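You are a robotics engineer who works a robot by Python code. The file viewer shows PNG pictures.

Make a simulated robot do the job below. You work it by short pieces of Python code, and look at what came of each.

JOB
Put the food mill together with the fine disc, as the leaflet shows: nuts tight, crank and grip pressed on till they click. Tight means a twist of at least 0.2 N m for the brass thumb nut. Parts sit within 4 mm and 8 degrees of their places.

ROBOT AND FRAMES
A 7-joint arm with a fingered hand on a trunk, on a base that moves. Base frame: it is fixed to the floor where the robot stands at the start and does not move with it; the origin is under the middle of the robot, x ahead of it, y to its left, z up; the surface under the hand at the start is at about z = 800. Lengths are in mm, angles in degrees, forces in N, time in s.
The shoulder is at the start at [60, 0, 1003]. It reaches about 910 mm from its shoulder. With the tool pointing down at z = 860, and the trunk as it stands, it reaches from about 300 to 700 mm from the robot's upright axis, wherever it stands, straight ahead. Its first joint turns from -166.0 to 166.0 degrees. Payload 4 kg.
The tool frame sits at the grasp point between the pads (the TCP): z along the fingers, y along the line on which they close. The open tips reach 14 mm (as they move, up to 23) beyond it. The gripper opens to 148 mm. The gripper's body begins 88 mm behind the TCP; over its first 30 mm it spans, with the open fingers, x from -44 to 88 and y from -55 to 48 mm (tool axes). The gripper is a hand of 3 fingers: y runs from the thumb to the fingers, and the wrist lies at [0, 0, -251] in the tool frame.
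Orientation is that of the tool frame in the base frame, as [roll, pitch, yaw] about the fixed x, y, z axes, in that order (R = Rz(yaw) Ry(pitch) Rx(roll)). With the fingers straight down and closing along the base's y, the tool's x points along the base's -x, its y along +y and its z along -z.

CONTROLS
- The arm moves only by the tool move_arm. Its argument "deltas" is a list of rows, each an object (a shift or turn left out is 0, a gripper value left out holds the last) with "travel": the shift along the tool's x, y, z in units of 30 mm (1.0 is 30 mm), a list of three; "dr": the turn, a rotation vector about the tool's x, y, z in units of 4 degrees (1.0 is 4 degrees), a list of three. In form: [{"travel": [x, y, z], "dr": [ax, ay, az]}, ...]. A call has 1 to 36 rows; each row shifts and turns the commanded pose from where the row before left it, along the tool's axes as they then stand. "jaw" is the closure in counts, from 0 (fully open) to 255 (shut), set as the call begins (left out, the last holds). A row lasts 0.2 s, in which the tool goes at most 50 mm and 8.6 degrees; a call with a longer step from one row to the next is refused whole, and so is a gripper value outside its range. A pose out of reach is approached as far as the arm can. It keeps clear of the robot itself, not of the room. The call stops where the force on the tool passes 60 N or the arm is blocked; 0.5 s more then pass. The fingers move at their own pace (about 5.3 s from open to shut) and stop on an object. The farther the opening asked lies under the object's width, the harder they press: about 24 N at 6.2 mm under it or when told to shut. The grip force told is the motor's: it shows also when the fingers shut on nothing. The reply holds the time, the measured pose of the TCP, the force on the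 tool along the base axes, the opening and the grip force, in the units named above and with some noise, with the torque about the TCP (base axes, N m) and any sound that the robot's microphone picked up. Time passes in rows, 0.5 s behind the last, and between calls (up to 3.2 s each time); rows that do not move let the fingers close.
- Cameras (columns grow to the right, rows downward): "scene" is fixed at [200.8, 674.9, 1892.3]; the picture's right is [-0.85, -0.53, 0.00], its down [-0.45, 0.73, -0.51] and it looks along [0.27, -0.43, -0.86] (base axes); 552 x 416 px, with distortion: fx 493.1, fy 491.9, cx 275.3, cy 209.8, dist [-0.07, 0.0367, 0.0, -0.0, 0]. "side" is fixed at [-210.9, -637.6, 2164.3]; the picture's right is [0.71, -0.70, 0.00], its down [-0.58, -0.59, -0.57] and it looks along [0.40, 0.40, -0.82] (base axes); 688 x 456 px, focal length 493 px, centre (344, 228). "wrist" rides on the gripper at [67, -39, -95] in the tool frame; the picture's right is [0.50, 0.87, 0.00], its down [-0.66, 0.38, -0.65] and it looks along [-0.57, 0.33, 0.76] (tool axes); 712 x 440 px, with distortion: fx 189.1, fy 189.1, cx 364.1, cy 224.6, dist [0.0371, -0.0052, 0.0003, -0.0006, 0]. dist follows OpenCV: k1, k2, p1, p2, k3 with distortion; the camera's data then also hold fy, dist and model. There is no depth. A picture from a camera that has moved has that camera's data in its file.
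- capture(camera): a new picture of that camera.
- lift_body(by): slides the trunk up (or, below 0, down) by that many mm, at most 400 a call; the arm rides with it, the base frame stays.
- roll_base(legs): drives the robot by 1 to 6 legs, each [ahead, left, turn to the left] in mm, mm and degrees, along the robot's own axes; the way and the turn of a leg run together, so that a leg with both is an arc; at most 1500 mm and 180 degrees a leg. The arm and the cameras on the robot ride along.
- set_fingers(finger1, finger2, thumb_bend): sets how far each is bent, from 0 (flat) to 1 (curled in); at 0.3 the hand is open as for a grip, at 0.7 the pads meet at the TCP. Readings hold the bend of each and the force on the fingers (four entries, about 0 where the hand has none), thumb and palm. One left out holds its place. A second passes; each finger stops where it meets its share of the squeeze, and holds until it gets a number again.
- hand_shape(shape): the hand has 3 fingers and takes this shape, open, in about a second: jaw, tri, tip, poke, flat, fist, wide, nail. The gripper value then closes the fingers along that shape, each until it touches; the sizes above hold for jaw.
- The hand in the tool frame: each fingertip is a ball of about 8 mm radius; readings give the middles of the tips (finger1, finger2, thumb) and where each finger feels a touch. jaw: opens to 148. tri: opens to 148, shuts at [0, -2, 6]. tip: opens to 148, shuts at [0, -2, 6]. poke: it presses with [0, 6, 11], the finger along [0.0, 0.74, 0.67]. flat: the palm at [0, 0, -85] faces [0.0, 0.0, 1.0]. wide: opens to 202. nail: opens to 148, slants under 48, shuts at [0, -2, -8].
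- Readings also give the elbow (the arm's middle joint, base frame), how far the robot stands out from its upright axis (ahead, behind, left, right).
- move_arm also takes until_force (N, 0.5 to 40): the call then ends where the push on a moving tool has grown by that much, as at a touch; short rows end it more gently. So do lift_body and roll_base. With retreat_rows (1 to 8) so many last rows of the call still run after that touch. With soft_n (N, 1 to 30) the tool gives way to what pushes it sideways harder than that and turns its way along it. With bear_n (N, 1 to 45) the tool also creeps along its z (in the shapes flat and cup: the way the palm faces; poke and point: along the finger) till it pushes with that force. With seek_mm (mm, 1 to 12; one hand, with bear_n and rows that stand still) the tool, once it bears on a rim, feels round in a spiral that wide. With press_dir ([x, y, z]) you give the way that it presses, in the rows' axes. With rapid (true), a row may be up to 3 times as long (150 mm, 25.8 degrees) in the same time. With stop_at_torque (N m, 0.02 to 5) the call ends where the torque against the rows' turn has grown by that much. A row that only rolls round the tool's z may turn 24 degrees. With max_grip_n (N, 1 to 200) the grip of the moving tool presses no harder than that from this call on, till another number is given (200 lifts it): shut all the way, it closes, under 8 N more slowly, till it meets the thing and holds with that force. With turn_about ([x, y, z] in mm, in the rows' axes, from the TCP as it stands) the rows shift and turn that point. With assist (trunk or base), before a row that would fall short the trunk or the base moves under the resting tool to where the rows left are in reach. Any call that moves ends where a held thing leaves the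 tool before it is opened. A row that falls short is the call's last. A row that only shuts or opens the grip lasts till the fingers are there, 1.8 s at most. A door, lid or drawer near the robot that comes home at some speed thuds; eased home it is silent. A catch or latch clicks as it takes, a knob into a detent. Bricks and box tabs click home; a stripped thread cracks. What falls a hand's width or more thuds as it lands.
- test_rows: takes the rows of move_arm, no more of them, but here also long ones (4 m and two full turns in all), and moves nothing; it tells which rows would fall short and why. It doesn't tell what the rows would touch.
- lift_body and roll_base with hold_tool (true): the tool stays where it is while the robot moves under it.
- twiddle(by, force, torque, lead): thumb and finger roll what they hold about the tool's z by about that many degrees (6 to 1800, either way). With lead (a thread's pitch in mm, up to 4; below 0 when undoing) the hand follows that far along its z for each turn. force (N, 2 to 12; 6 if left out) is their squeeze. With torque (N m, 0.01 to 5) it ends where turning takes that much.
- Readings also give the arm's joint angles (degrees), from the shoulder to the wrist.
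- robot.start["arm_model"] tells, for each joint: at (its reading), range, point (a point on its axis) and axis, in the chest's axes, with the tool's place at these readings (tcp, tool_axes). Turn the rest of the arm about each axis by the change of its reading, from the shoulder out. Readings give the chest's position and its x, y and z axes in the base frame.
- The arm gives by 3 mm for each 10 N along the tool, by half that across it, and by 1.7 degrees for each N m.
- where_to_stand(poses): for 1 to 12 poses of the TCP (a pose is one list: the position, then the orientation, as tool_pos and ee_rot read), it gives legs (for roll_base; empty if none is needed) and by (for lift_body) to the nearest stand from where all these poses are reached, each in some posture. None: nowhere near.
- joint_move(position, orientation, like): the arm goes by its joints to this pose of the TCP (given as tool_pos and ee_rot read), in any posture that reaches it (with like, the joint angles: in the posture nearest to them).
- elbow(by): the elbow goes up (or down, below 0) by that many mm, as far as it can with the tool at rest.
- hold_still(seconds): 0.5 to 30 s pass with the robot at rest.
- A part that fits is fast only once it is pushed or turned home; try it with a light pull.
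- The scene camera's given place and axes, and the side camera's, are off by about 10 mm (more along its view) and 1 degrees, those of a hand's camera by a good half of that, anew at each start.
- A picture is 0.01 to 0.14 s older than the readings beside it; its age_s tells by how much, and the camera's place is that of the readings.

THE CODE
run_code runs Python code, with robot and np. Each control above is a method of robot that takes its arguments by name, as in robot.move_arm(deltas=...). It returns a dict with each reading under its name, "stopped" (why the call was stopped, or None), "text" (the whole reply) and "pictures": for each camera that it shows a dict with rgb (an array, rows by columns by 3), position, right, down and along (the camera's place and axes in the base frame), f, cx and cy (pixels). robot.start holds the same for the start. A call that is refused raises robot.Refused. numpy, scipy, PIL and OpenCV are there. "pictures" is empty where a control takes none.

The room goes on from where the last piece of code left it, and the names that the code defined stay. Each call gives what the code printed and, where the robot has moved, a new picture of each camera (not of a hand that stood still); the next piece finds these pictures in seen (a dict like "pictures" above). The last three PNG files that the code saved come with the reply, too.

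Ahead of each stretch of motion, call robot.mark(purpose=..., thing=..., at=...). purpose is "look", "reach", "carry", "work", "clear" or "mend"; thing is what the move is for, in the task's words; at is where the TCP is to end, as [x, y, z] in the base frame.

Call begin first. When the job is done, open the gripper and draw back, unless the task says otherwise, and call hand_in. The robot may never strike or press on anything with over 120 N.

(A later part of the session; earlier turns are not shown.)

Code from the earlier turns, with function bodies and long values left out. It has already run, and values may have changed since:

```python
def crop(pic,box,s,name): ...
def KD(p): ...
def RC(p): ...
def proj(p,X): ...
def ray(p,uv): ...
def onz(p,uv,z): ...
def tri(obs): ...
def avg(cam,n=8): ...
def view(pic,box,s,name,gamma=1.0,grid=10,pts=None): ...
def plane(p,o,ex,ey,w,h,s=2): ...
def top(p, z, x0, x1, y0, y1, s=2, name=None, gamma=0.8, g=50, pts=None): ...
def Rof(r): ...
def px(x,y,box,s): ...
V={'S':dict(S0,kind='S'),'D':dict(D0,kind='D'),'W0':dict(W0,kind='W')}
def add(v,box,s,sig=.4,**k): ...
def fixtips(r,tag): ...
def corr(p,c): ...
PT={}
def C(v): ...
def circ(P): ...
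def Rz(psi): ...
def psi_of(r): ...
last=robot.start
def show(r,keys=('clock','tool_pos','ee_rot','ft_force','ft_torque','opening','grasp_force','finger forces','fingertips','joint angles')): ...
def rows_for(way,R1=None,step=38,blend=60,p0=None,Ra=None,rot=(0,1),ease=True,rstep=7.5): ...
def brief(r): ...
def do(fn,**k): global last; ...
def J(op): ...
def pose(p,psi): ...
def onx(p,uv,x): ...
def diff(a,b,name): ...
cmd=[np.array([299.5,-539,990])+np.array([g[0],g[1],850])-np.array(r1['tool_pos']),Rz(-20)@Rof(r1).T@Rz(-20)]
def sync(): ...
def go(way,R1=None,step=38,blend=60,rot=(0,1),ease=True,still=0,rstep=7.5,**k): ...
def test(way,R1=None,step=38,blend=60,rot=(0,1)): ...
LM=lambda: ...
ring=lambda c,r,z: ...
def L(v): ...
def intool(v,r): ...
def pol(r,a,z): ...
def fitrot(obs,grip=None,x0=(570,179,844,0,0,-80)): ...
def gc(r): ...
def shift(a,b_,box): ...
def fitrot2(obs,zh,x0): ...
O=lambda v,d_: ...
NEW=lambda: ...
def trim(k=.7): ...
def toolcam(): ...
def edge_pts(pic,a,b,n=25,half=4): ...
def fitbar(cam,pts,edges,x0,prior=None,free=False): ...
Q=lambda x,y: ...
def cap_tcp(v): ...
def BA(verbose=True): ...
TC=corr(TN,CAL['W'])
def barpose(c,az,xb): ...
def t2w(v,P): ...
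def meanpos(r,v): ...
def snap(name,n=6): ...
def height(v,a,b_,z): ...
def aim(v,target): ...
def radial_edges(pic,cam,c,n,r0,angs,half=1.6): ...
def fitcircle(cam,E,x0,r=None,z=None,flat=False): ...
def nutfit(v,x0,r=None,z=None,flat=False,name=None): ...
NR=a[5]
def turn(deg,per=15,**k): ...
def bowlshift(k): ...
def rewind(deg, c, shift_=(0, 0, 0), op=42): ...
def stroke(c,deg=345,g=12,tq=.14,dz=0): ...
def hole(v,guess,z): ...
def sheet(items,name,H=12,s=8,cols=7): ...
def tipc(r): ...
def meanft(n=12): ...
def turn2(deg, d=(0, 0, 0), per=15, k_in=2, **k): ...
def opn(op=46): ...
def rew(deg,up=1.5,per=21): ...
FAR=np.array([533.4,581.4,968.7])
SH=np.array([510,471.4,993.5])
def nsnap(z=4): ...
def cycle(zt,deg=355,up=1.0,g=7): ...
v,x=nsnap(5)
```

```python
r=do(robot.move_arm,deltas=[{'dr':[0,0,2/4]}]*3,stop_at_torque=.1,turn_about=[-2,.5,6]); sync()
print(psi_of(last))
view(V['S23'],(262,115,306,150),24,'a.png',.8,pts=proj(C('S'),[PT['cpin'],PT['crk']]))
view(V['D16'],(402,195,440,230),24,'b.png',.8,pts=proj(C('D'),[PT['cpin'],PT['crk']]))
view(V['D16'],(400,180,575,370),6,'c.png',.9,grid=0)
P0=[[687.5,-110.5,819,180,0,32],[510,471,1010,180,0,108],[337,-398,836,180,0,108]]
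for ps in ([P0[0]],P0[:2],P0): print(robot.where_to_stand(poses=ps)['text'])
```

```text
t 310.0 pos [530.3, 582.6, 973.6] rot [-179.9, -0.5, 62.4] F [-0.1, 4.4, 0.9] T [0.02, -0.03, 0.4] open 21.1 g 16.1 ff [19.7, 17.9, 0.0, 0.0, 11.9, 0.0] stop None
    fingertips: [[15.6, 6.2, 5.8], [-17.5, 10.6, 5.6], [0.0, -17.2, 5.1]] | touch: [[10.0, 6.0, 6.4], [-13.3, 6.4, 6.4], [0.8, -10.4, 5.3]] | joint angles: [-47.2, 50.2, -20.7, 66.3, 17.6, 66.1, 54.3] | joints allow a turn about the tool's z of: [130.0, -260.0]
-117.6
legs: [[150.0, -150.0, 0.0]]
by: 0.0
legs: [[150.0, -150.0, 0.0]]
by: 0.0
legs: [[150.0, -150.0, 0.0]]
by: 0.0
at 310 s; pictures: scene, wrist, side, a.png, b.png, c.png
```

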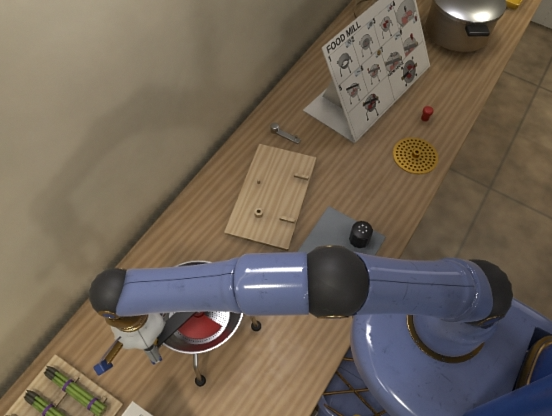

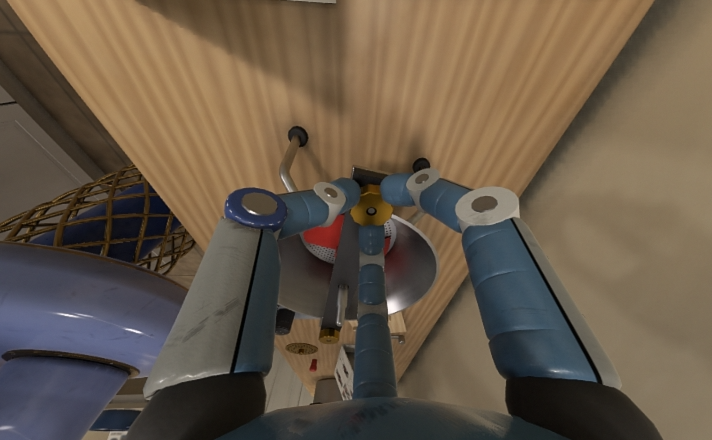

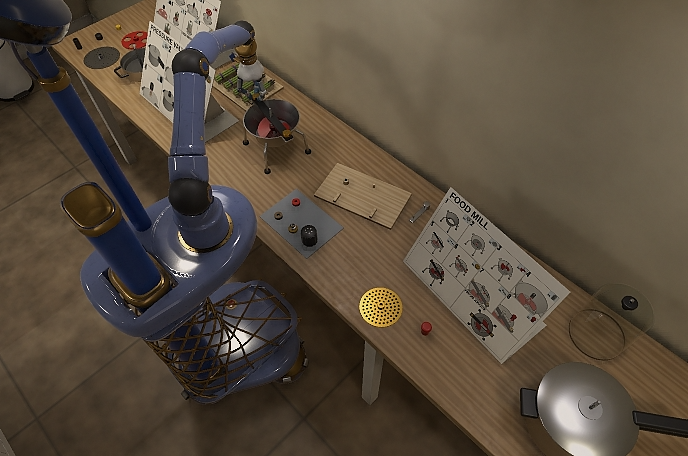

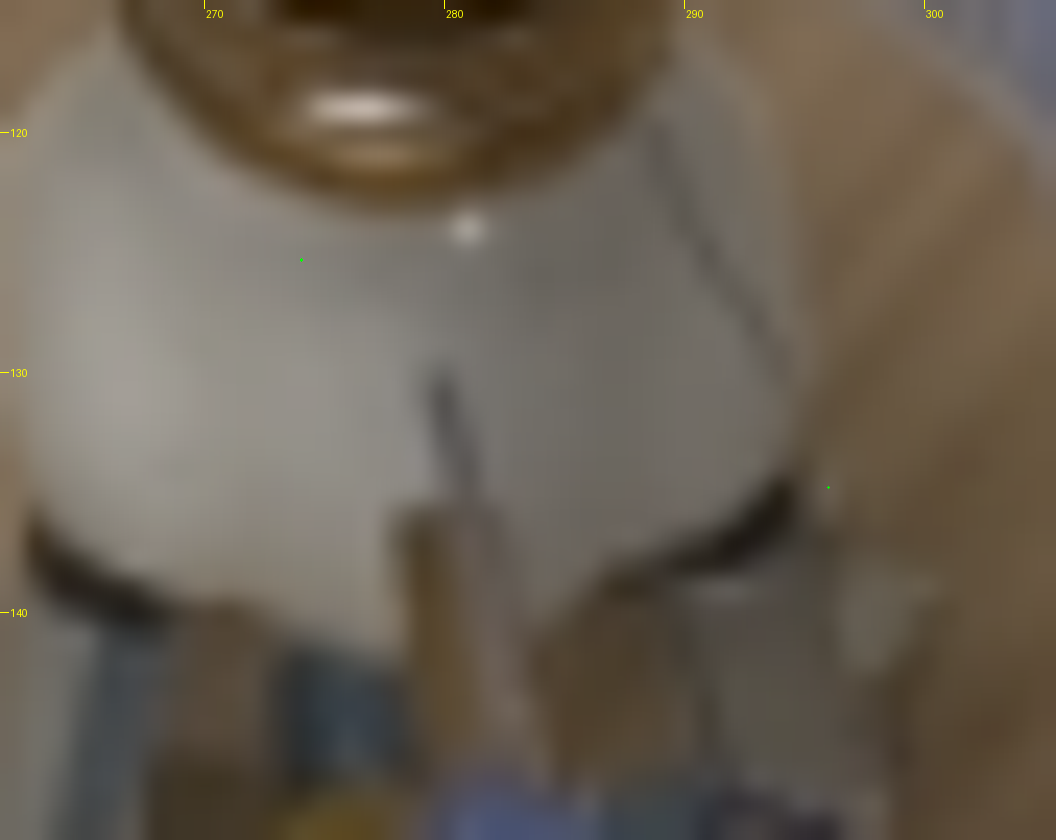

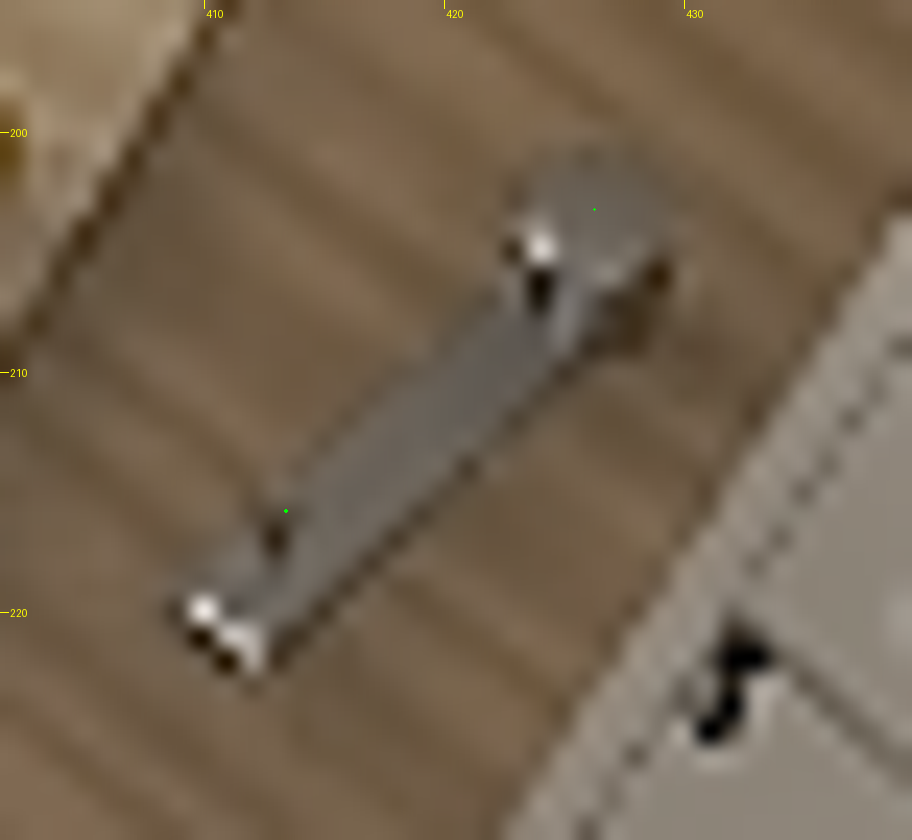

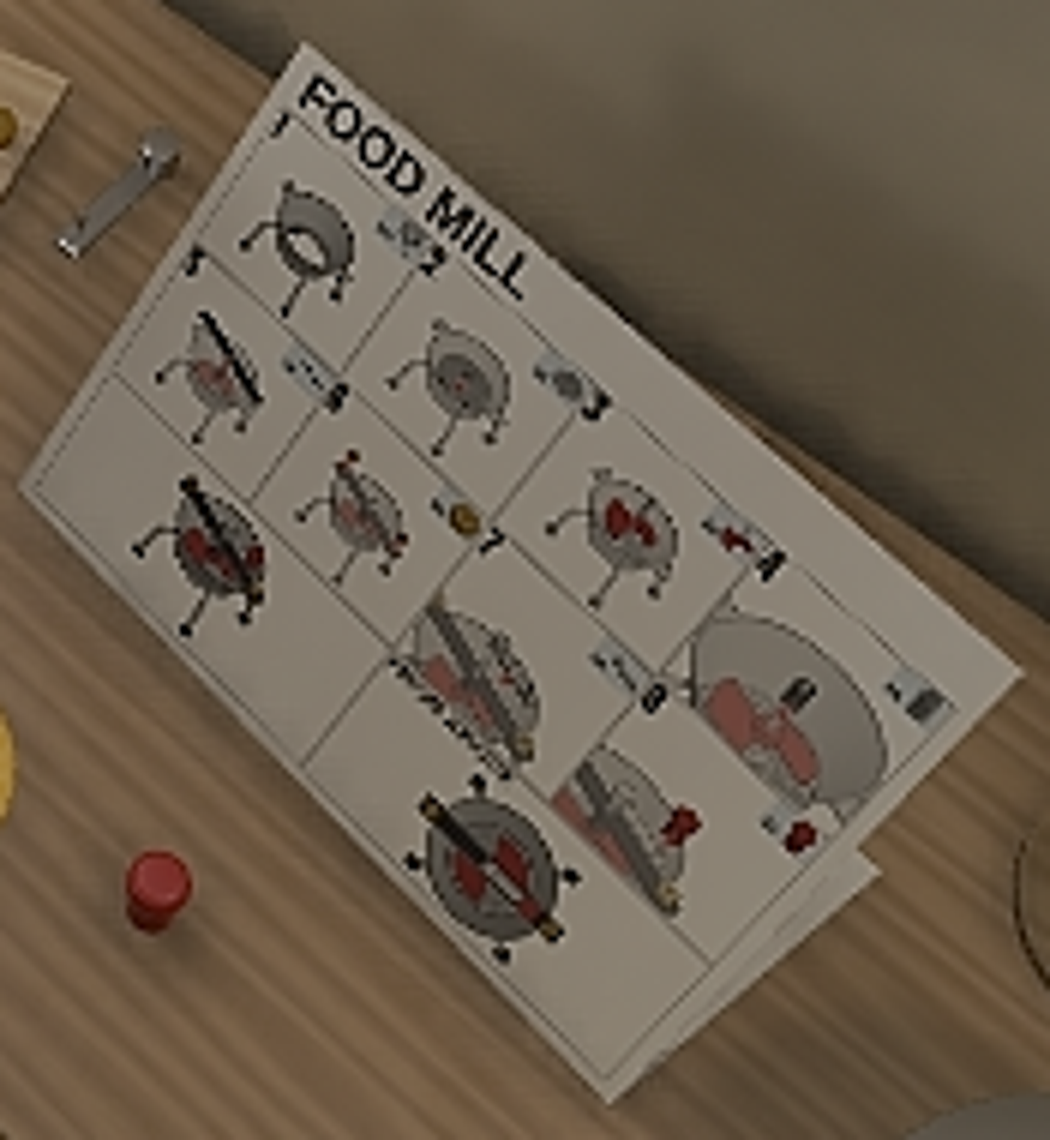

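```python
robot.mark(purpose='clear',thing='second brass thumb nut',at=[540,560,1040])
r=do(robot.move_arm,deltas=[{}]*4,jaw=J(46))
assert max(r['finger forces'])<1
sync()
r=go([cmd[0]+[0,0,40],[545,555,1040]],Rz(-122),rot=(.4,1),step=25)
HUB=np.array([687.6,-110,820.5])
robot.mark(purpose='reach',thing='crank',at=(HUB+[0,0,-1]).round(1).tolist())
r=do(robot.roll_base,legs=[[0,-200,0]]); sync(); print(r['robot x, y, heading'])
way=[[640,60,1000],HUB+[0,0,100],HUB+[0,0,32]]
test(way,Rz(-148))
```

```text
t 312.3 pos [530.4, 582.6, 973.3] rot [-179.9, -0.3, 62.3] F [0.0, -0.3, -0.1] T [0.0, 0.03, 0.03] open 44.6 g 0.0 ff [0.0, 0.1, 0.1, 0.0, 0.0, 0.0] stop None
    mean force: [-0.08, 0.03, 0.4] | fingertips: [[27.3, 15.0, 6.1], [-27.2, 14.1, 6.0], [0.7, -32.0, 6.6]] | joint angles: [-47.2, 50.3, -20.7, 66.1, 17.6, 66.1, 54.4] | joints allow a turn about the tool's z of: [130.0, -260.0]
t 313.9 pos [547.1, 555.0, 1043.0] rot [-179.6, -0.1, 57.6] F [-0.4, 0.3, -0.6] T [-0.02, -0.01, -0.02] open 44.6 g 0.0 ff [0.1, 0.0, 0.0, 0.0, 0.0, 0.1] stop None
    fingertips: [[27.3, 15.0, 6.1], [-27.2, 14.1, 6.0], [0.7, -32.0, 6.6]] | joint angles: [-44.4, 46.4, -22.3, 61.1, 16.9, 75.4, 56.9] | joints allow a turn about the tool's z of: [130.0, -250.0]
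t 315.6 pos [546.6, 359.9, 1042.2] rot [-179.7, 0.1, 58.0] F [0.8, 0.5, -0.5] T [-0.03, 0.0, 0.03] open 44.6 g 0.0 ff [0.1, 0.0, 0.0, 0.0, 0.0, 0.0] stop None
    fingertips: [[27.3, 15.0, 6.1], [-27.2, 14.1, 6.0], [0.7, -32.0, 6.6]] | joint angles: [-44.4, 46.4, -22.3, 61.1, 16.9, 75.4, 56.9]
[1.4, 31.5, 0.7]
17 every row is in reach
fingertips at the last pose, as now bent (base frame): [[717.0, -109.0, 845.0], [672.0, -138.0, 845.0], [670.0, -84.0, 845.0]]
at 316 s; pictures: scene, wrist, side
```

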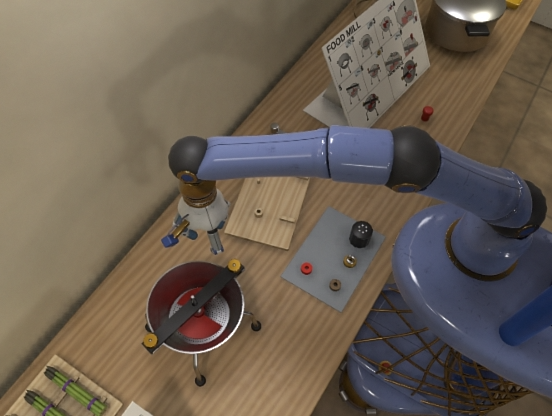

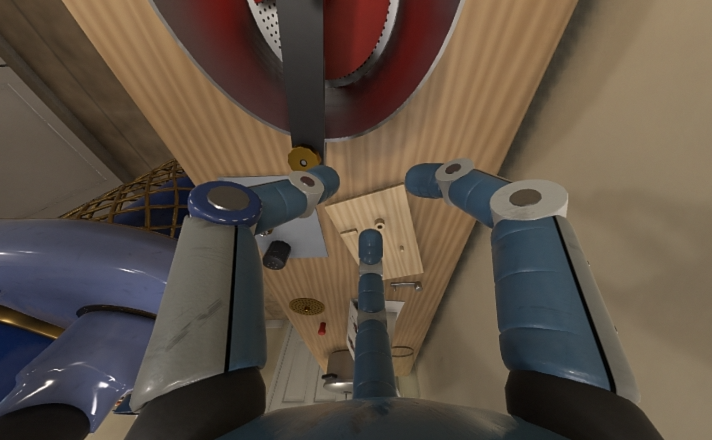

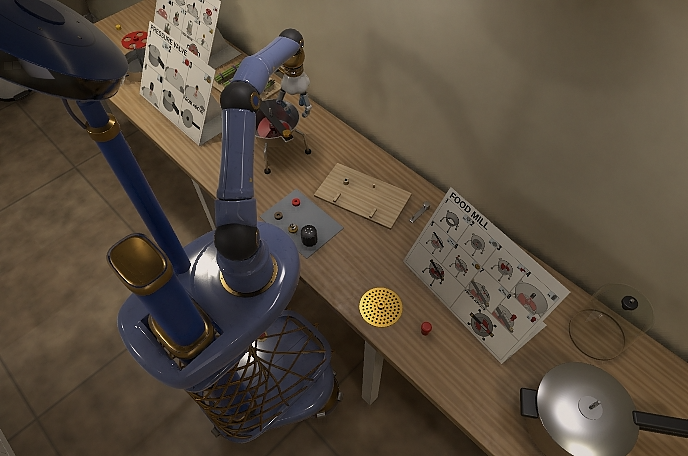

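```python
snap('W80'); V['S24']=dict(avg('scene'),kind='S')
r=go(way,Rz(-148))
snap('W81')
view(V['W81'],(290,130,470,270),6,'a.png',.7,pts=proj(L('W81'),[HUB,HUB-[0,0,20],PT['cpin']]))
view(V['S24'],(120,245,270,400),7,'c.png',.8,pts=proj(C('S'),[SH,FAR]))
```

```text
W80 tcp [ 546.06  359.55 1042.2 ] cmd [ 546.6  359.9 1042.2]
t 319.4 pos [684.0, -111.0, 851.5] rot [-179.9, 0.0, 32.3] F [-0.4, 0.0, -0.1] T [-0.02, -0.03, 0.0] open 44.6 g 0.1 ff [0.0, 0.0, 0.0, 0.1, 0.1, 0.0] stop None
    fingertips: [[27.3, 15.0, 6.1], [-27.2, 14.1, 6.0], [0.7, -32.0, 6.6]] | joint angles: [5.7, 73.3, -22.8, 43.0, 23.9, 67.1, 36.1] | joints allow a turn about the tool's z of: [140.0, -220.0]
    W81 tcp [ 684.19 -110.81  851.32] cmd [ 687.6 -110.   852.5]
at 319 s; pictures: scene, wrist, side, a.png, c.png
```

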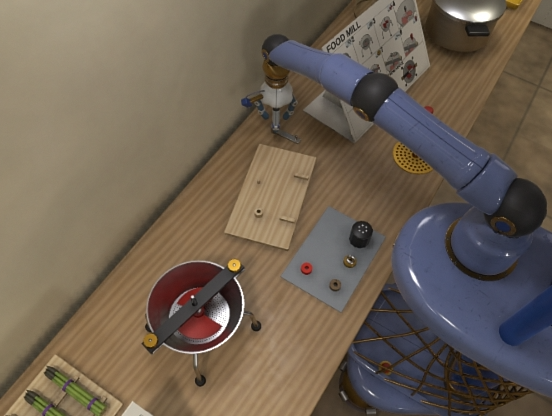

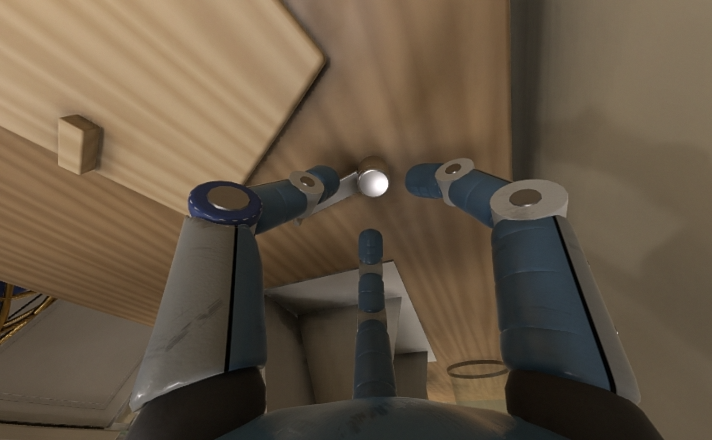

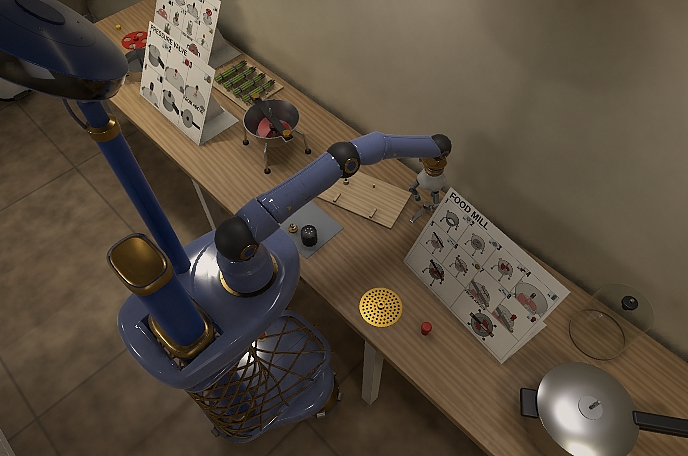

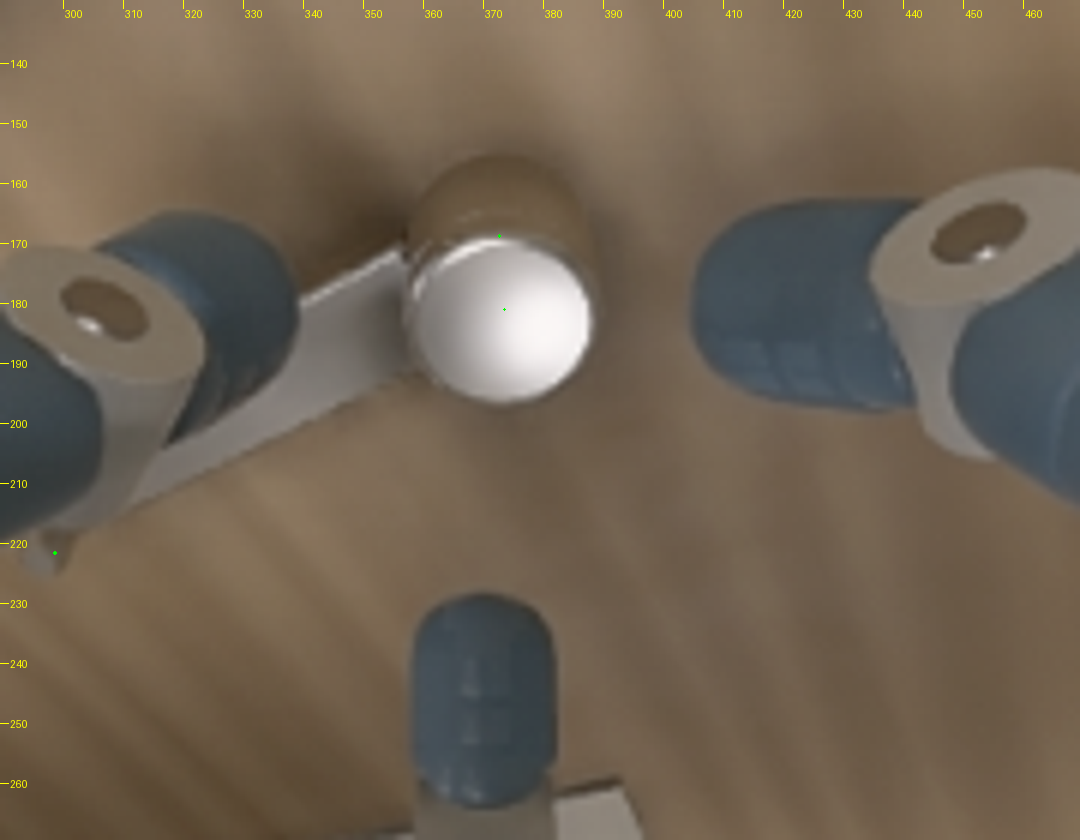

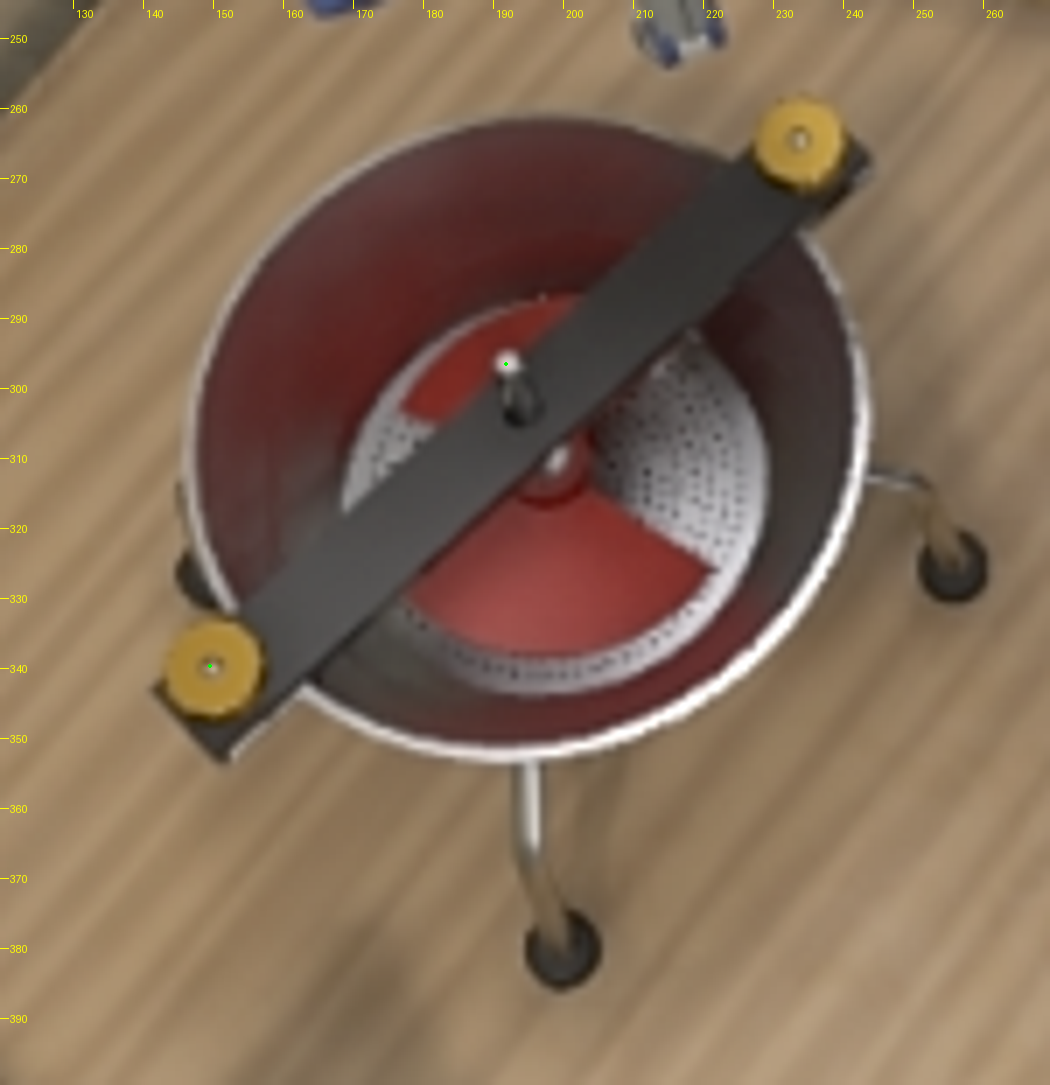

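```python
bx=(290,130,470,270)
h=onz(TC,px(502,323,bx,6),31.3); print(h)
x=nutfit('W81',[*h,0,0,11],z=31.3,flat=True)
print('pin',onz(TC,px(40,560,bx,6),30))
for z in(50,52,54): 
    q=onz(TC,px(500,156,bx,6),z); print(z,np.linalg.norm(q[:2]-x[:2]))
d=x[:3]-[-1.8,1.6,-2.0]; print(d); assert np.linalg.norm(d[:2])<9
tgt=cmd[0]+cmd[1]@d
r=go([cmd[0]+cmd[1]@(d*[1,1,.4]),tgt],step=10,blend=5,until_force=4)
if not r['stopped']:
    r=do(robot.move_arm,deltas=[{}]*6,jaw=255,max_grip_n=20); print(tipc(r))
snap('W82')
view(V['W82'],(290,150,450,290),7,'a.png',.7)
```

```text
[ 1.32  2.05 31.3 ]
W81 [ 1.16  1.87 31.25  0.13  0.89 10.71] [0.15 0.12 0.31 0.26 1.09 0.07] 52.7
pin [-61.95 -35.27  30.  ]
50 12.959619512030265
52 12.19065403196523
54 11.422640881745348
[ 2.96  0.27 33.25]
t 321.2 pos [690.2, -106.9, 818.4] rot [-180.0, -0.1, 32.4] F [0.2, -0.1, -0.1] T [0.01, -0.02, 0.03] open 44.6 g 0.1 ff [0.0, 0.0, 0.0, 0.1, 0.0, 0.0] stop None
    fingertips: [[27.3, 15.0, 6.1], [-27.2, 14.1, 6.0], [0.7, -32.0, 6.6]] | joint angles: [6.3, 78.3, -22.3, 38.3, 24.0, 66.4, 37.3] | joints allow a turn about the tool's z of: [140.0, -220.0]
t 324.0 pos [690.0, -106.9, 818.4] rot [-179.9, 0.0, 32.2] F [-0.3, 0.3, 0.4] T [0.01, 0.02, -0.01] open 18.1 g 13.7 ff [11.5, 14.1, 0.0, 0.1, 12.7, 0.0] stop None
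    mean force: [-0.16, -0.09, -0.06] | fingertips: [[13.0, 6.8, 4.4], [-16.1, 10.0, 6.4], [-0.2, -14.3, 5.5]] | touch: [[7.2, 5.2, 5.2], [-12.0, 7.4, 6.1], [-0.4, -10.8, 6.2]] | joint angles: [6.3, 78.3, -22.3, 38.3, 24.0, 66.4, 37.3] | joints allow a turn about the tool's z of: [140.0, -220.0]
(array([-2.29,  1.69]), np.float64(16.121221547396615))
    W82 tcp [ 689.26 -107.57  818.05] cmd [ 690.25 -108.66  819.25]
at 324 s; pictures: scene, wrist, side, a.png
```

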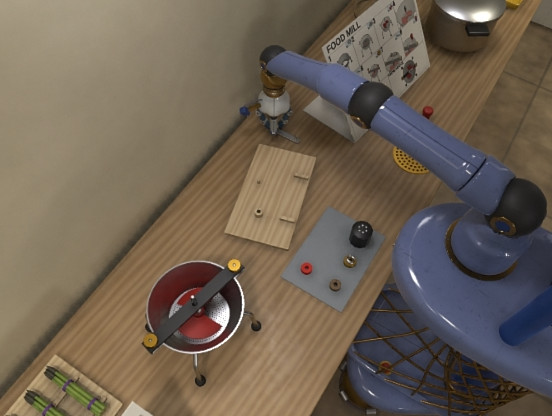

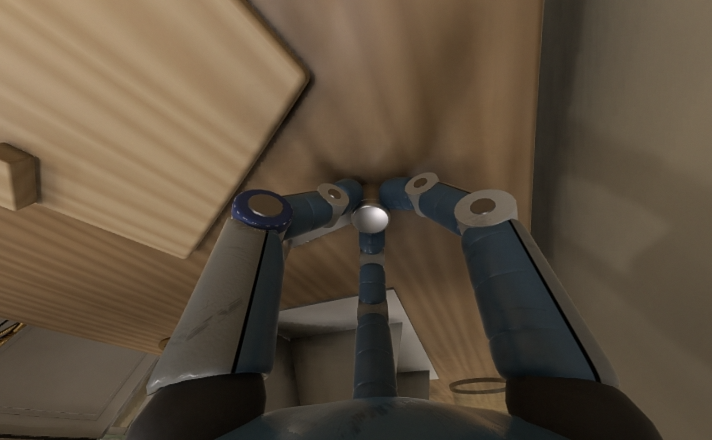

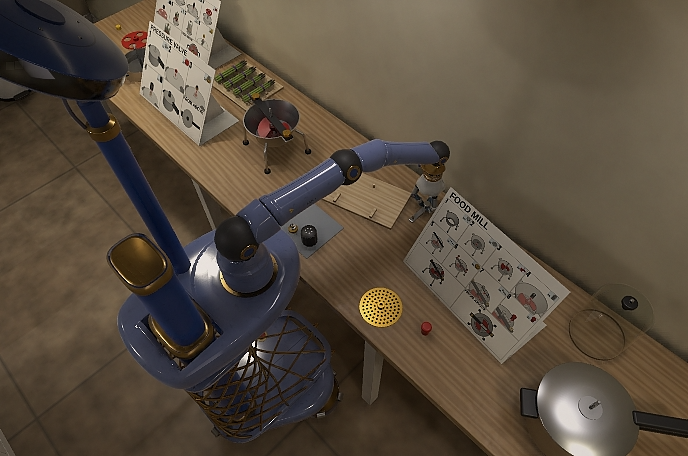

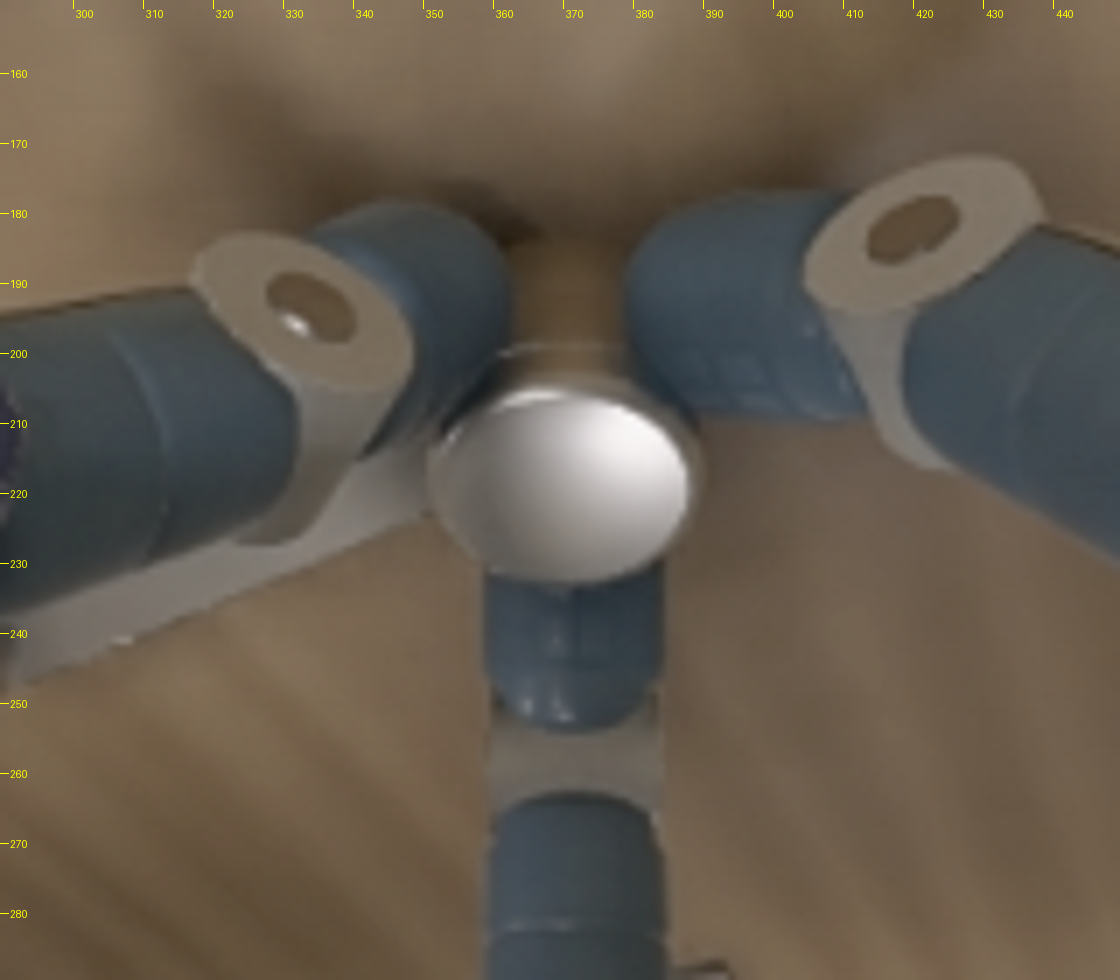

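```python
trim(.7)
way=[cmd[0]+[0,0,80],[600,190,1045],[515,455,1060],SH+[0,0,47]]
test(way,Rz(-71.2),rot=(.1,.95))
robot.mark(purpose='carry',thing='crank',at=(SH+[0,0,3]).round(1).tolist())
r=go(way,Rz(-71.2),rot=(.1,.95))
snap('W83')
view(V['W83'],(290,135,450,275),7,'a.png',.7,pts=proj(L('W83'),[SH,SH-[0,0,37]]))
V['S25']=dict(avg('scene'),kind='S'); V['D17']=dict(avg('side'),kind='D')
view(V['S25'],(150,245,250,345),10,'c.png',.8,pts=proj(C('S'),[SH,FAR]))
view(V['D17'],(240,80,310,150),14,'b.png',.8,pts=proj(C('D'),[SH,FAR]))
```

```text
21 every row is in reach
fingertips at the last pose, as now bent (base frame): [[510.0, 483.0, 1036.0], [523.0, 457.0, 1035.0], [494.0, 464.0, 1036.0]]
t 329.4 pos [507.8, 469.0, 1039.3] rot [179.9, -0.3, 109.0] F [-0.2, -1.1, -1.2] T [-0.01, -0.02, -0.01] open 17.8 g 20.2 ff [15.4, 19.8, 0.0, 0.0, 16.5, 0.0] stop None
    fingertips: [[12.1, 7.8, 4.6], [-15.6, 10.9, 5.2], [-0.4, -14.5, 5.3]] | touch: [[7.6, 7.3, 5.1], [-11.8, 7.2, 6.2], [-1.2, -8.9, 4.6]] | joint angles: [-47.0, 55.7, -9.8, 41.7, 8.4, 82.9, 22.2] | joints allow a turn about the tool's z of: [160.0, -210.0]
    W83 tcp [ 506.96  468.52 1039.87] cmd [ 510.   471.4 1040.5]
at 329 s; pictures: scene, wrist, side, a.png, c.png, b.png
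```

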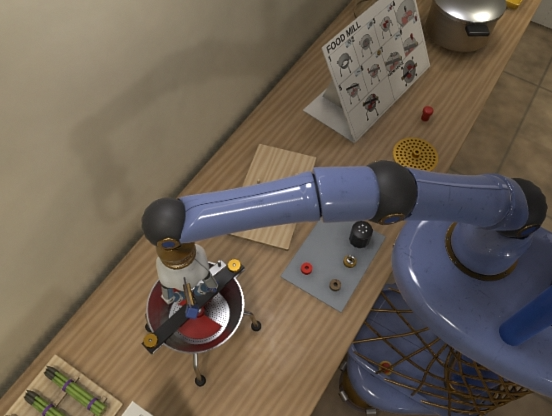

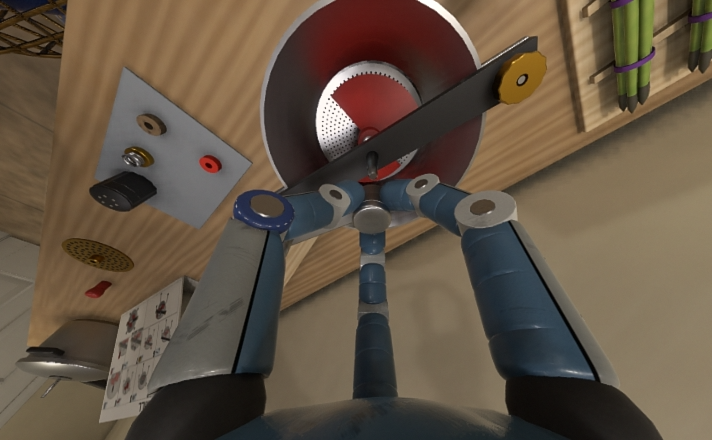

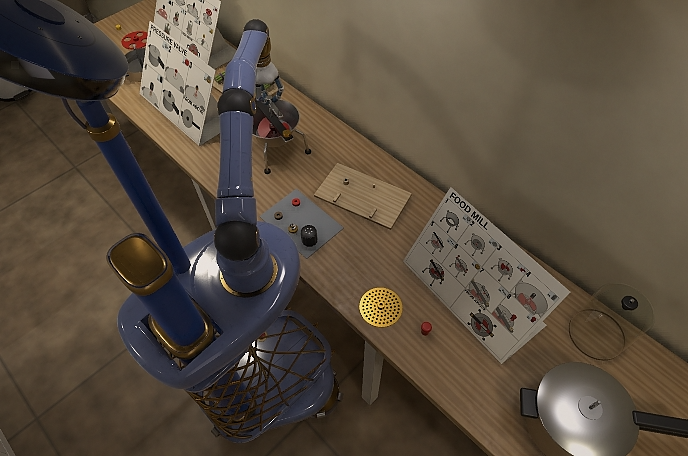

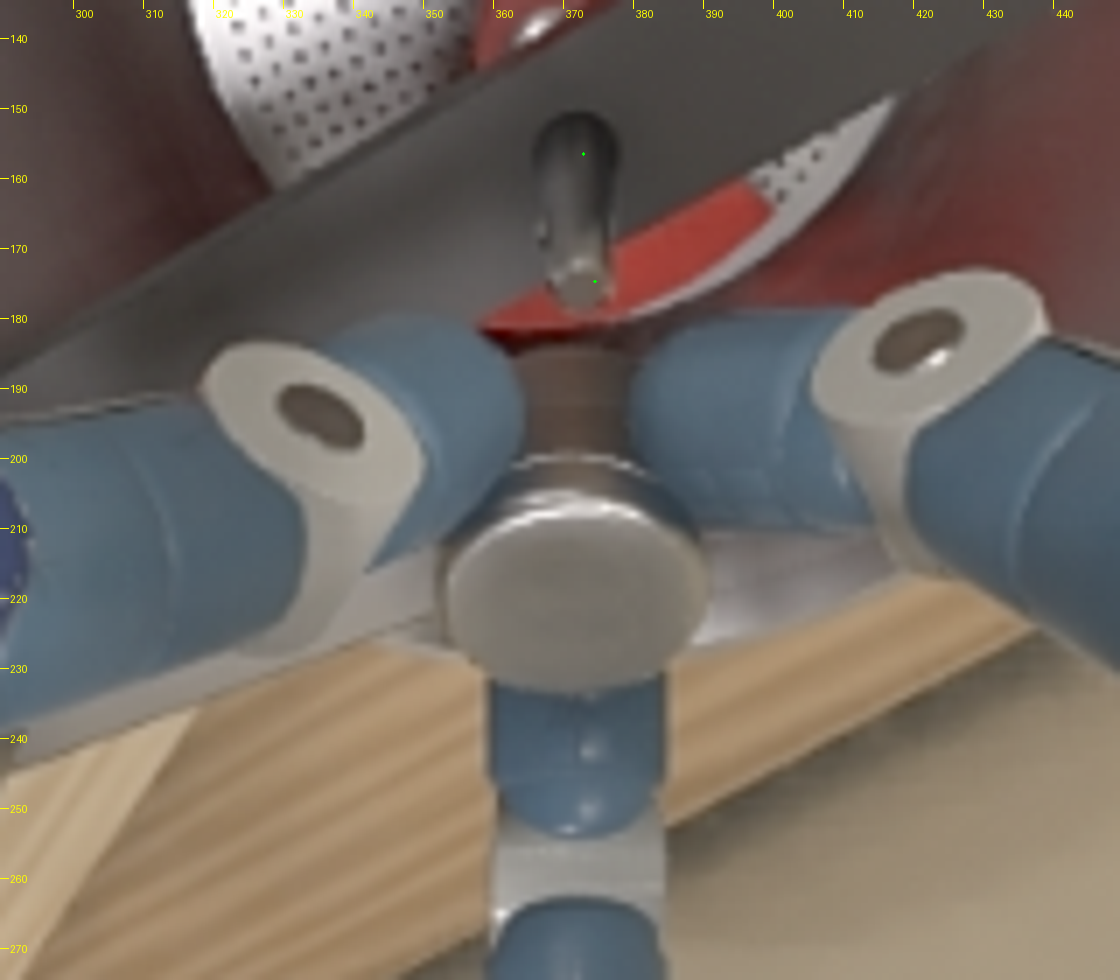

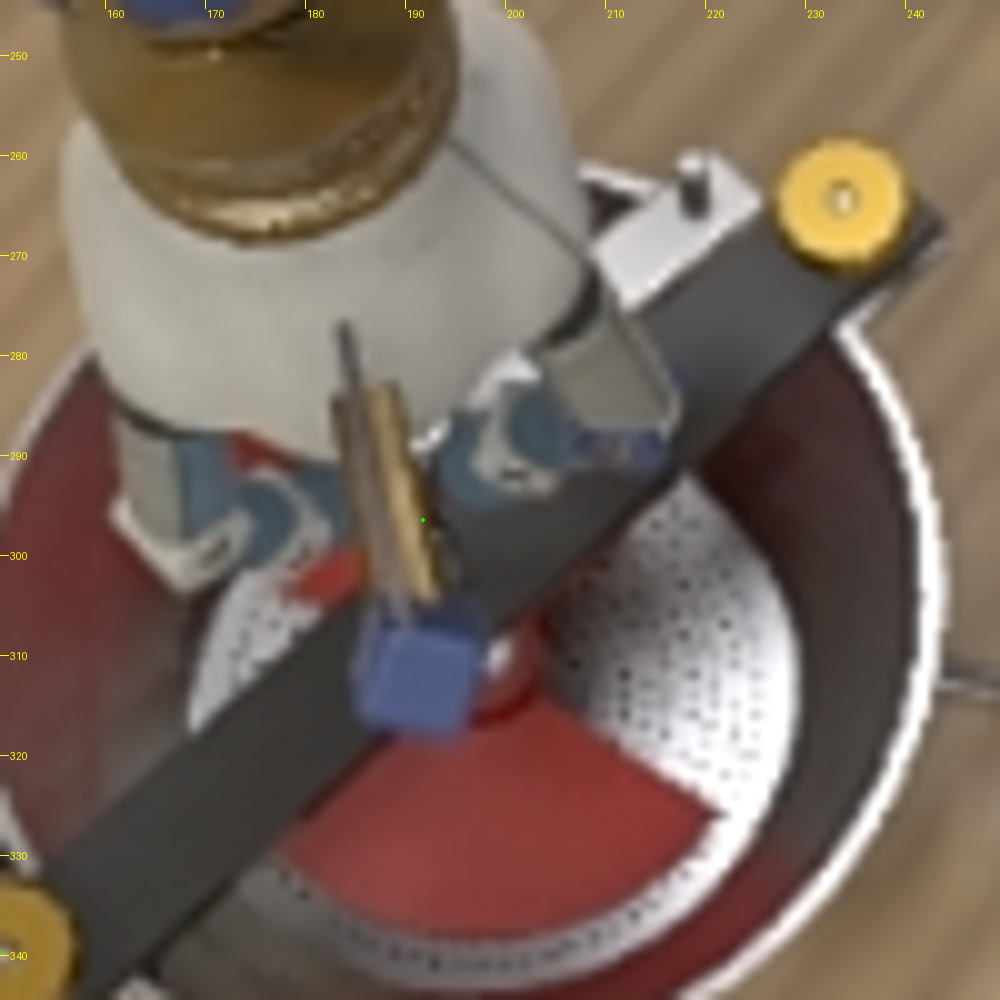

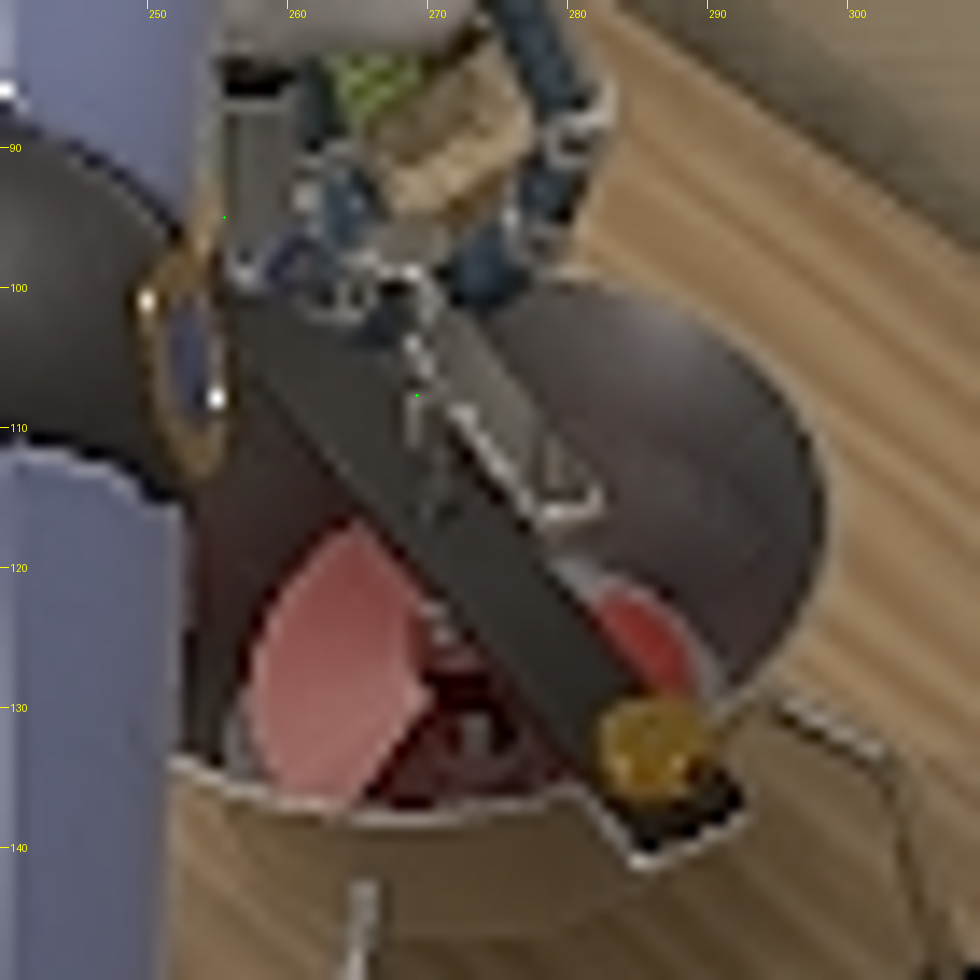

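```python
bx=(290,135,450,275)
f=nutfit('W83',[*onz(TC,(522.5,79),71),0,0,NR],r=NR,flat=True); f=nutfit('W83',f,r=NR,flat=True)
x82=nutfit('W82',[*onz(TC,px(566,492,(290,150,450,290),7),-2),0,0,10.7],r=10.7,flat=True)
x83=nutfit('W83',[*onz(TC,px(574,603,bx,7),-2),0,0,10.7],r=10.7,flat=True,name='a.png')
for z in(45,46.2,47.5): print(onz(TC,px(581,285,bx,7),z))
print('bridge hole',onz(TC,px(576,155,bx,7),83))
print('hub top',onz(TC,px(574,603,bx,7),-2.3),'near bottom edge',onz(TC,px(574,344,bx,7),18.3),'W82',onz(TC,px(566,492,(290,150,450,290),7),-2),onz(TC,px(568,238,(290,150,450,290),7),18.5))
print('pin',tri([(C('S'),px(693,162,(150,245,250,345),10)),(C('D'),px(553,445,(240,80,310,150),14))]))
print(t2w('W83',x83[:3]))
```

```text
W83 [96.98 59.57 68.96 -0.1  -0.27 13.42] [0.25 0.56 0.92 0.23 0.39 0.05] 50.6
W83 [97.09 59.75 69.25 -0.12 -0.28 13.42] [0.24 0.56 0.91 0.24 0.41 0.05] 46.7
W82 [-3.03  0.48 -6.59  1.74  0.42 10.69] [0.46 0.3  0.66 0.74 0.5  0.05] 37.8
W83 [-1.97  1.47 -7.84  0.08 -0.61 10.68] [0.43 0.28 0.6  0.22 0.68 0.06] 55.3
[ 0.87  2.26 45.  ]
[ 0.37  2.6  46.2 ]
[-0.16  2.98 47.5 ]
bridge hole [ 0.8   2.91 83.  ]
hub top [-5.77  3.84 -2.3 ] near bottom edge [ 6.48 -2.89 18.3 ] W82 [-5.74  3.02 -2.  ] [ 6.2  -3.36 18.5 ]
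pin (array([ 495.2 ,  393.94, 1037.35]), [array([0.2, 0.3]), array([ 0.2, -0.1])])
[ 508.91  467.16 1047.62]
at 329 s; pictures: a.png
```

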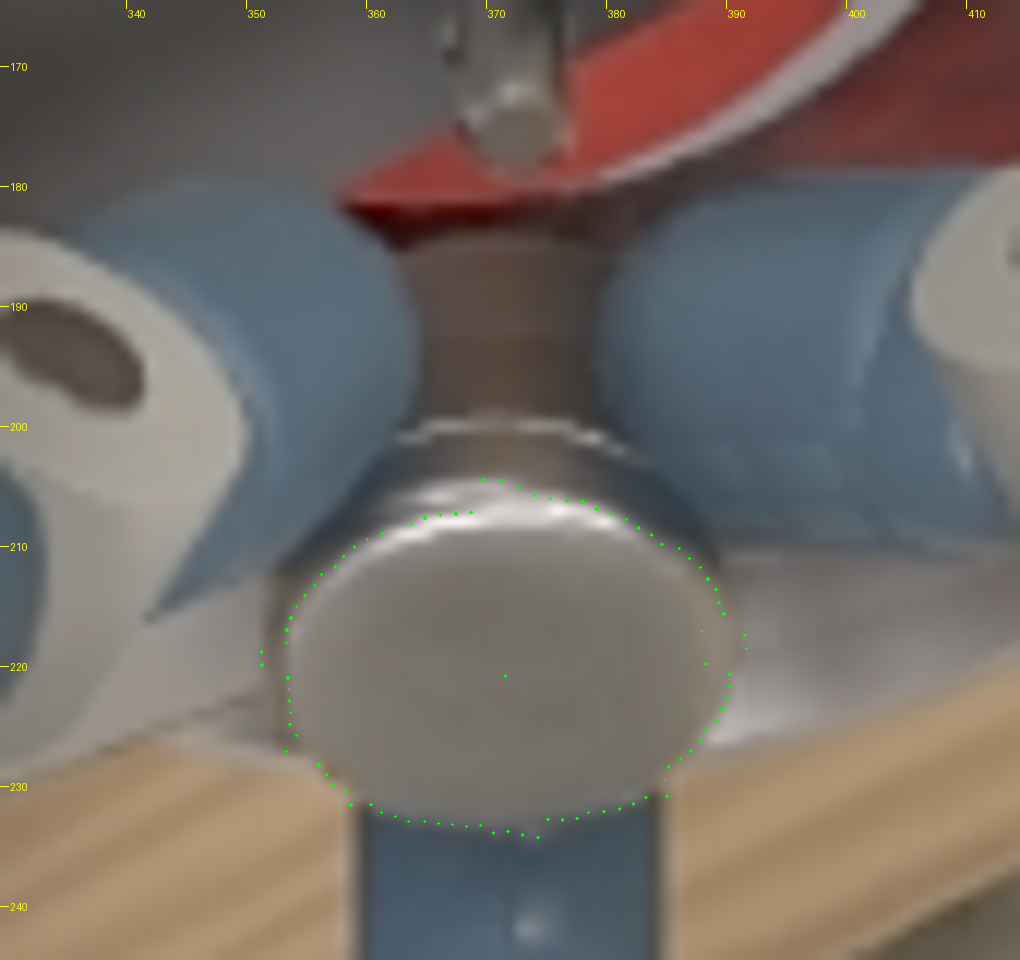

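```python
def enh(v,box,s,name,lo=2,hi=85,pts=None):
    a=V[v]['rgb'].astype(float); sub=a[box[1]:box[3],box[0]:box[2]]
    l,h=np.percentile(sub,lo,axis=(0,1)),np.percentile(sub,hi,axis=(0,1))
    view({'rgb':(np.clip((a-l)/(h-l),0,1)*255).astype(np.uint8)},box,s,name,1,pts=pts)
enh('W81',(345,148,401,204),18,'a.png',hi=78)
enh('W82',(340,178,400,238),17,'b.png',hi=85)
V['S22']['k']=1; enh('S22',(264,117,288,141),40,'c.png',hi=95,pts=proj(C('S'),[HUB,HUB-[0,0,20.5]]))
print(tipc(last))
```

```text
(array([-2.64,  1.41]), np.float64(16.06504727706332))
at 329 s; pictures: a.png, b.png, c.png
```

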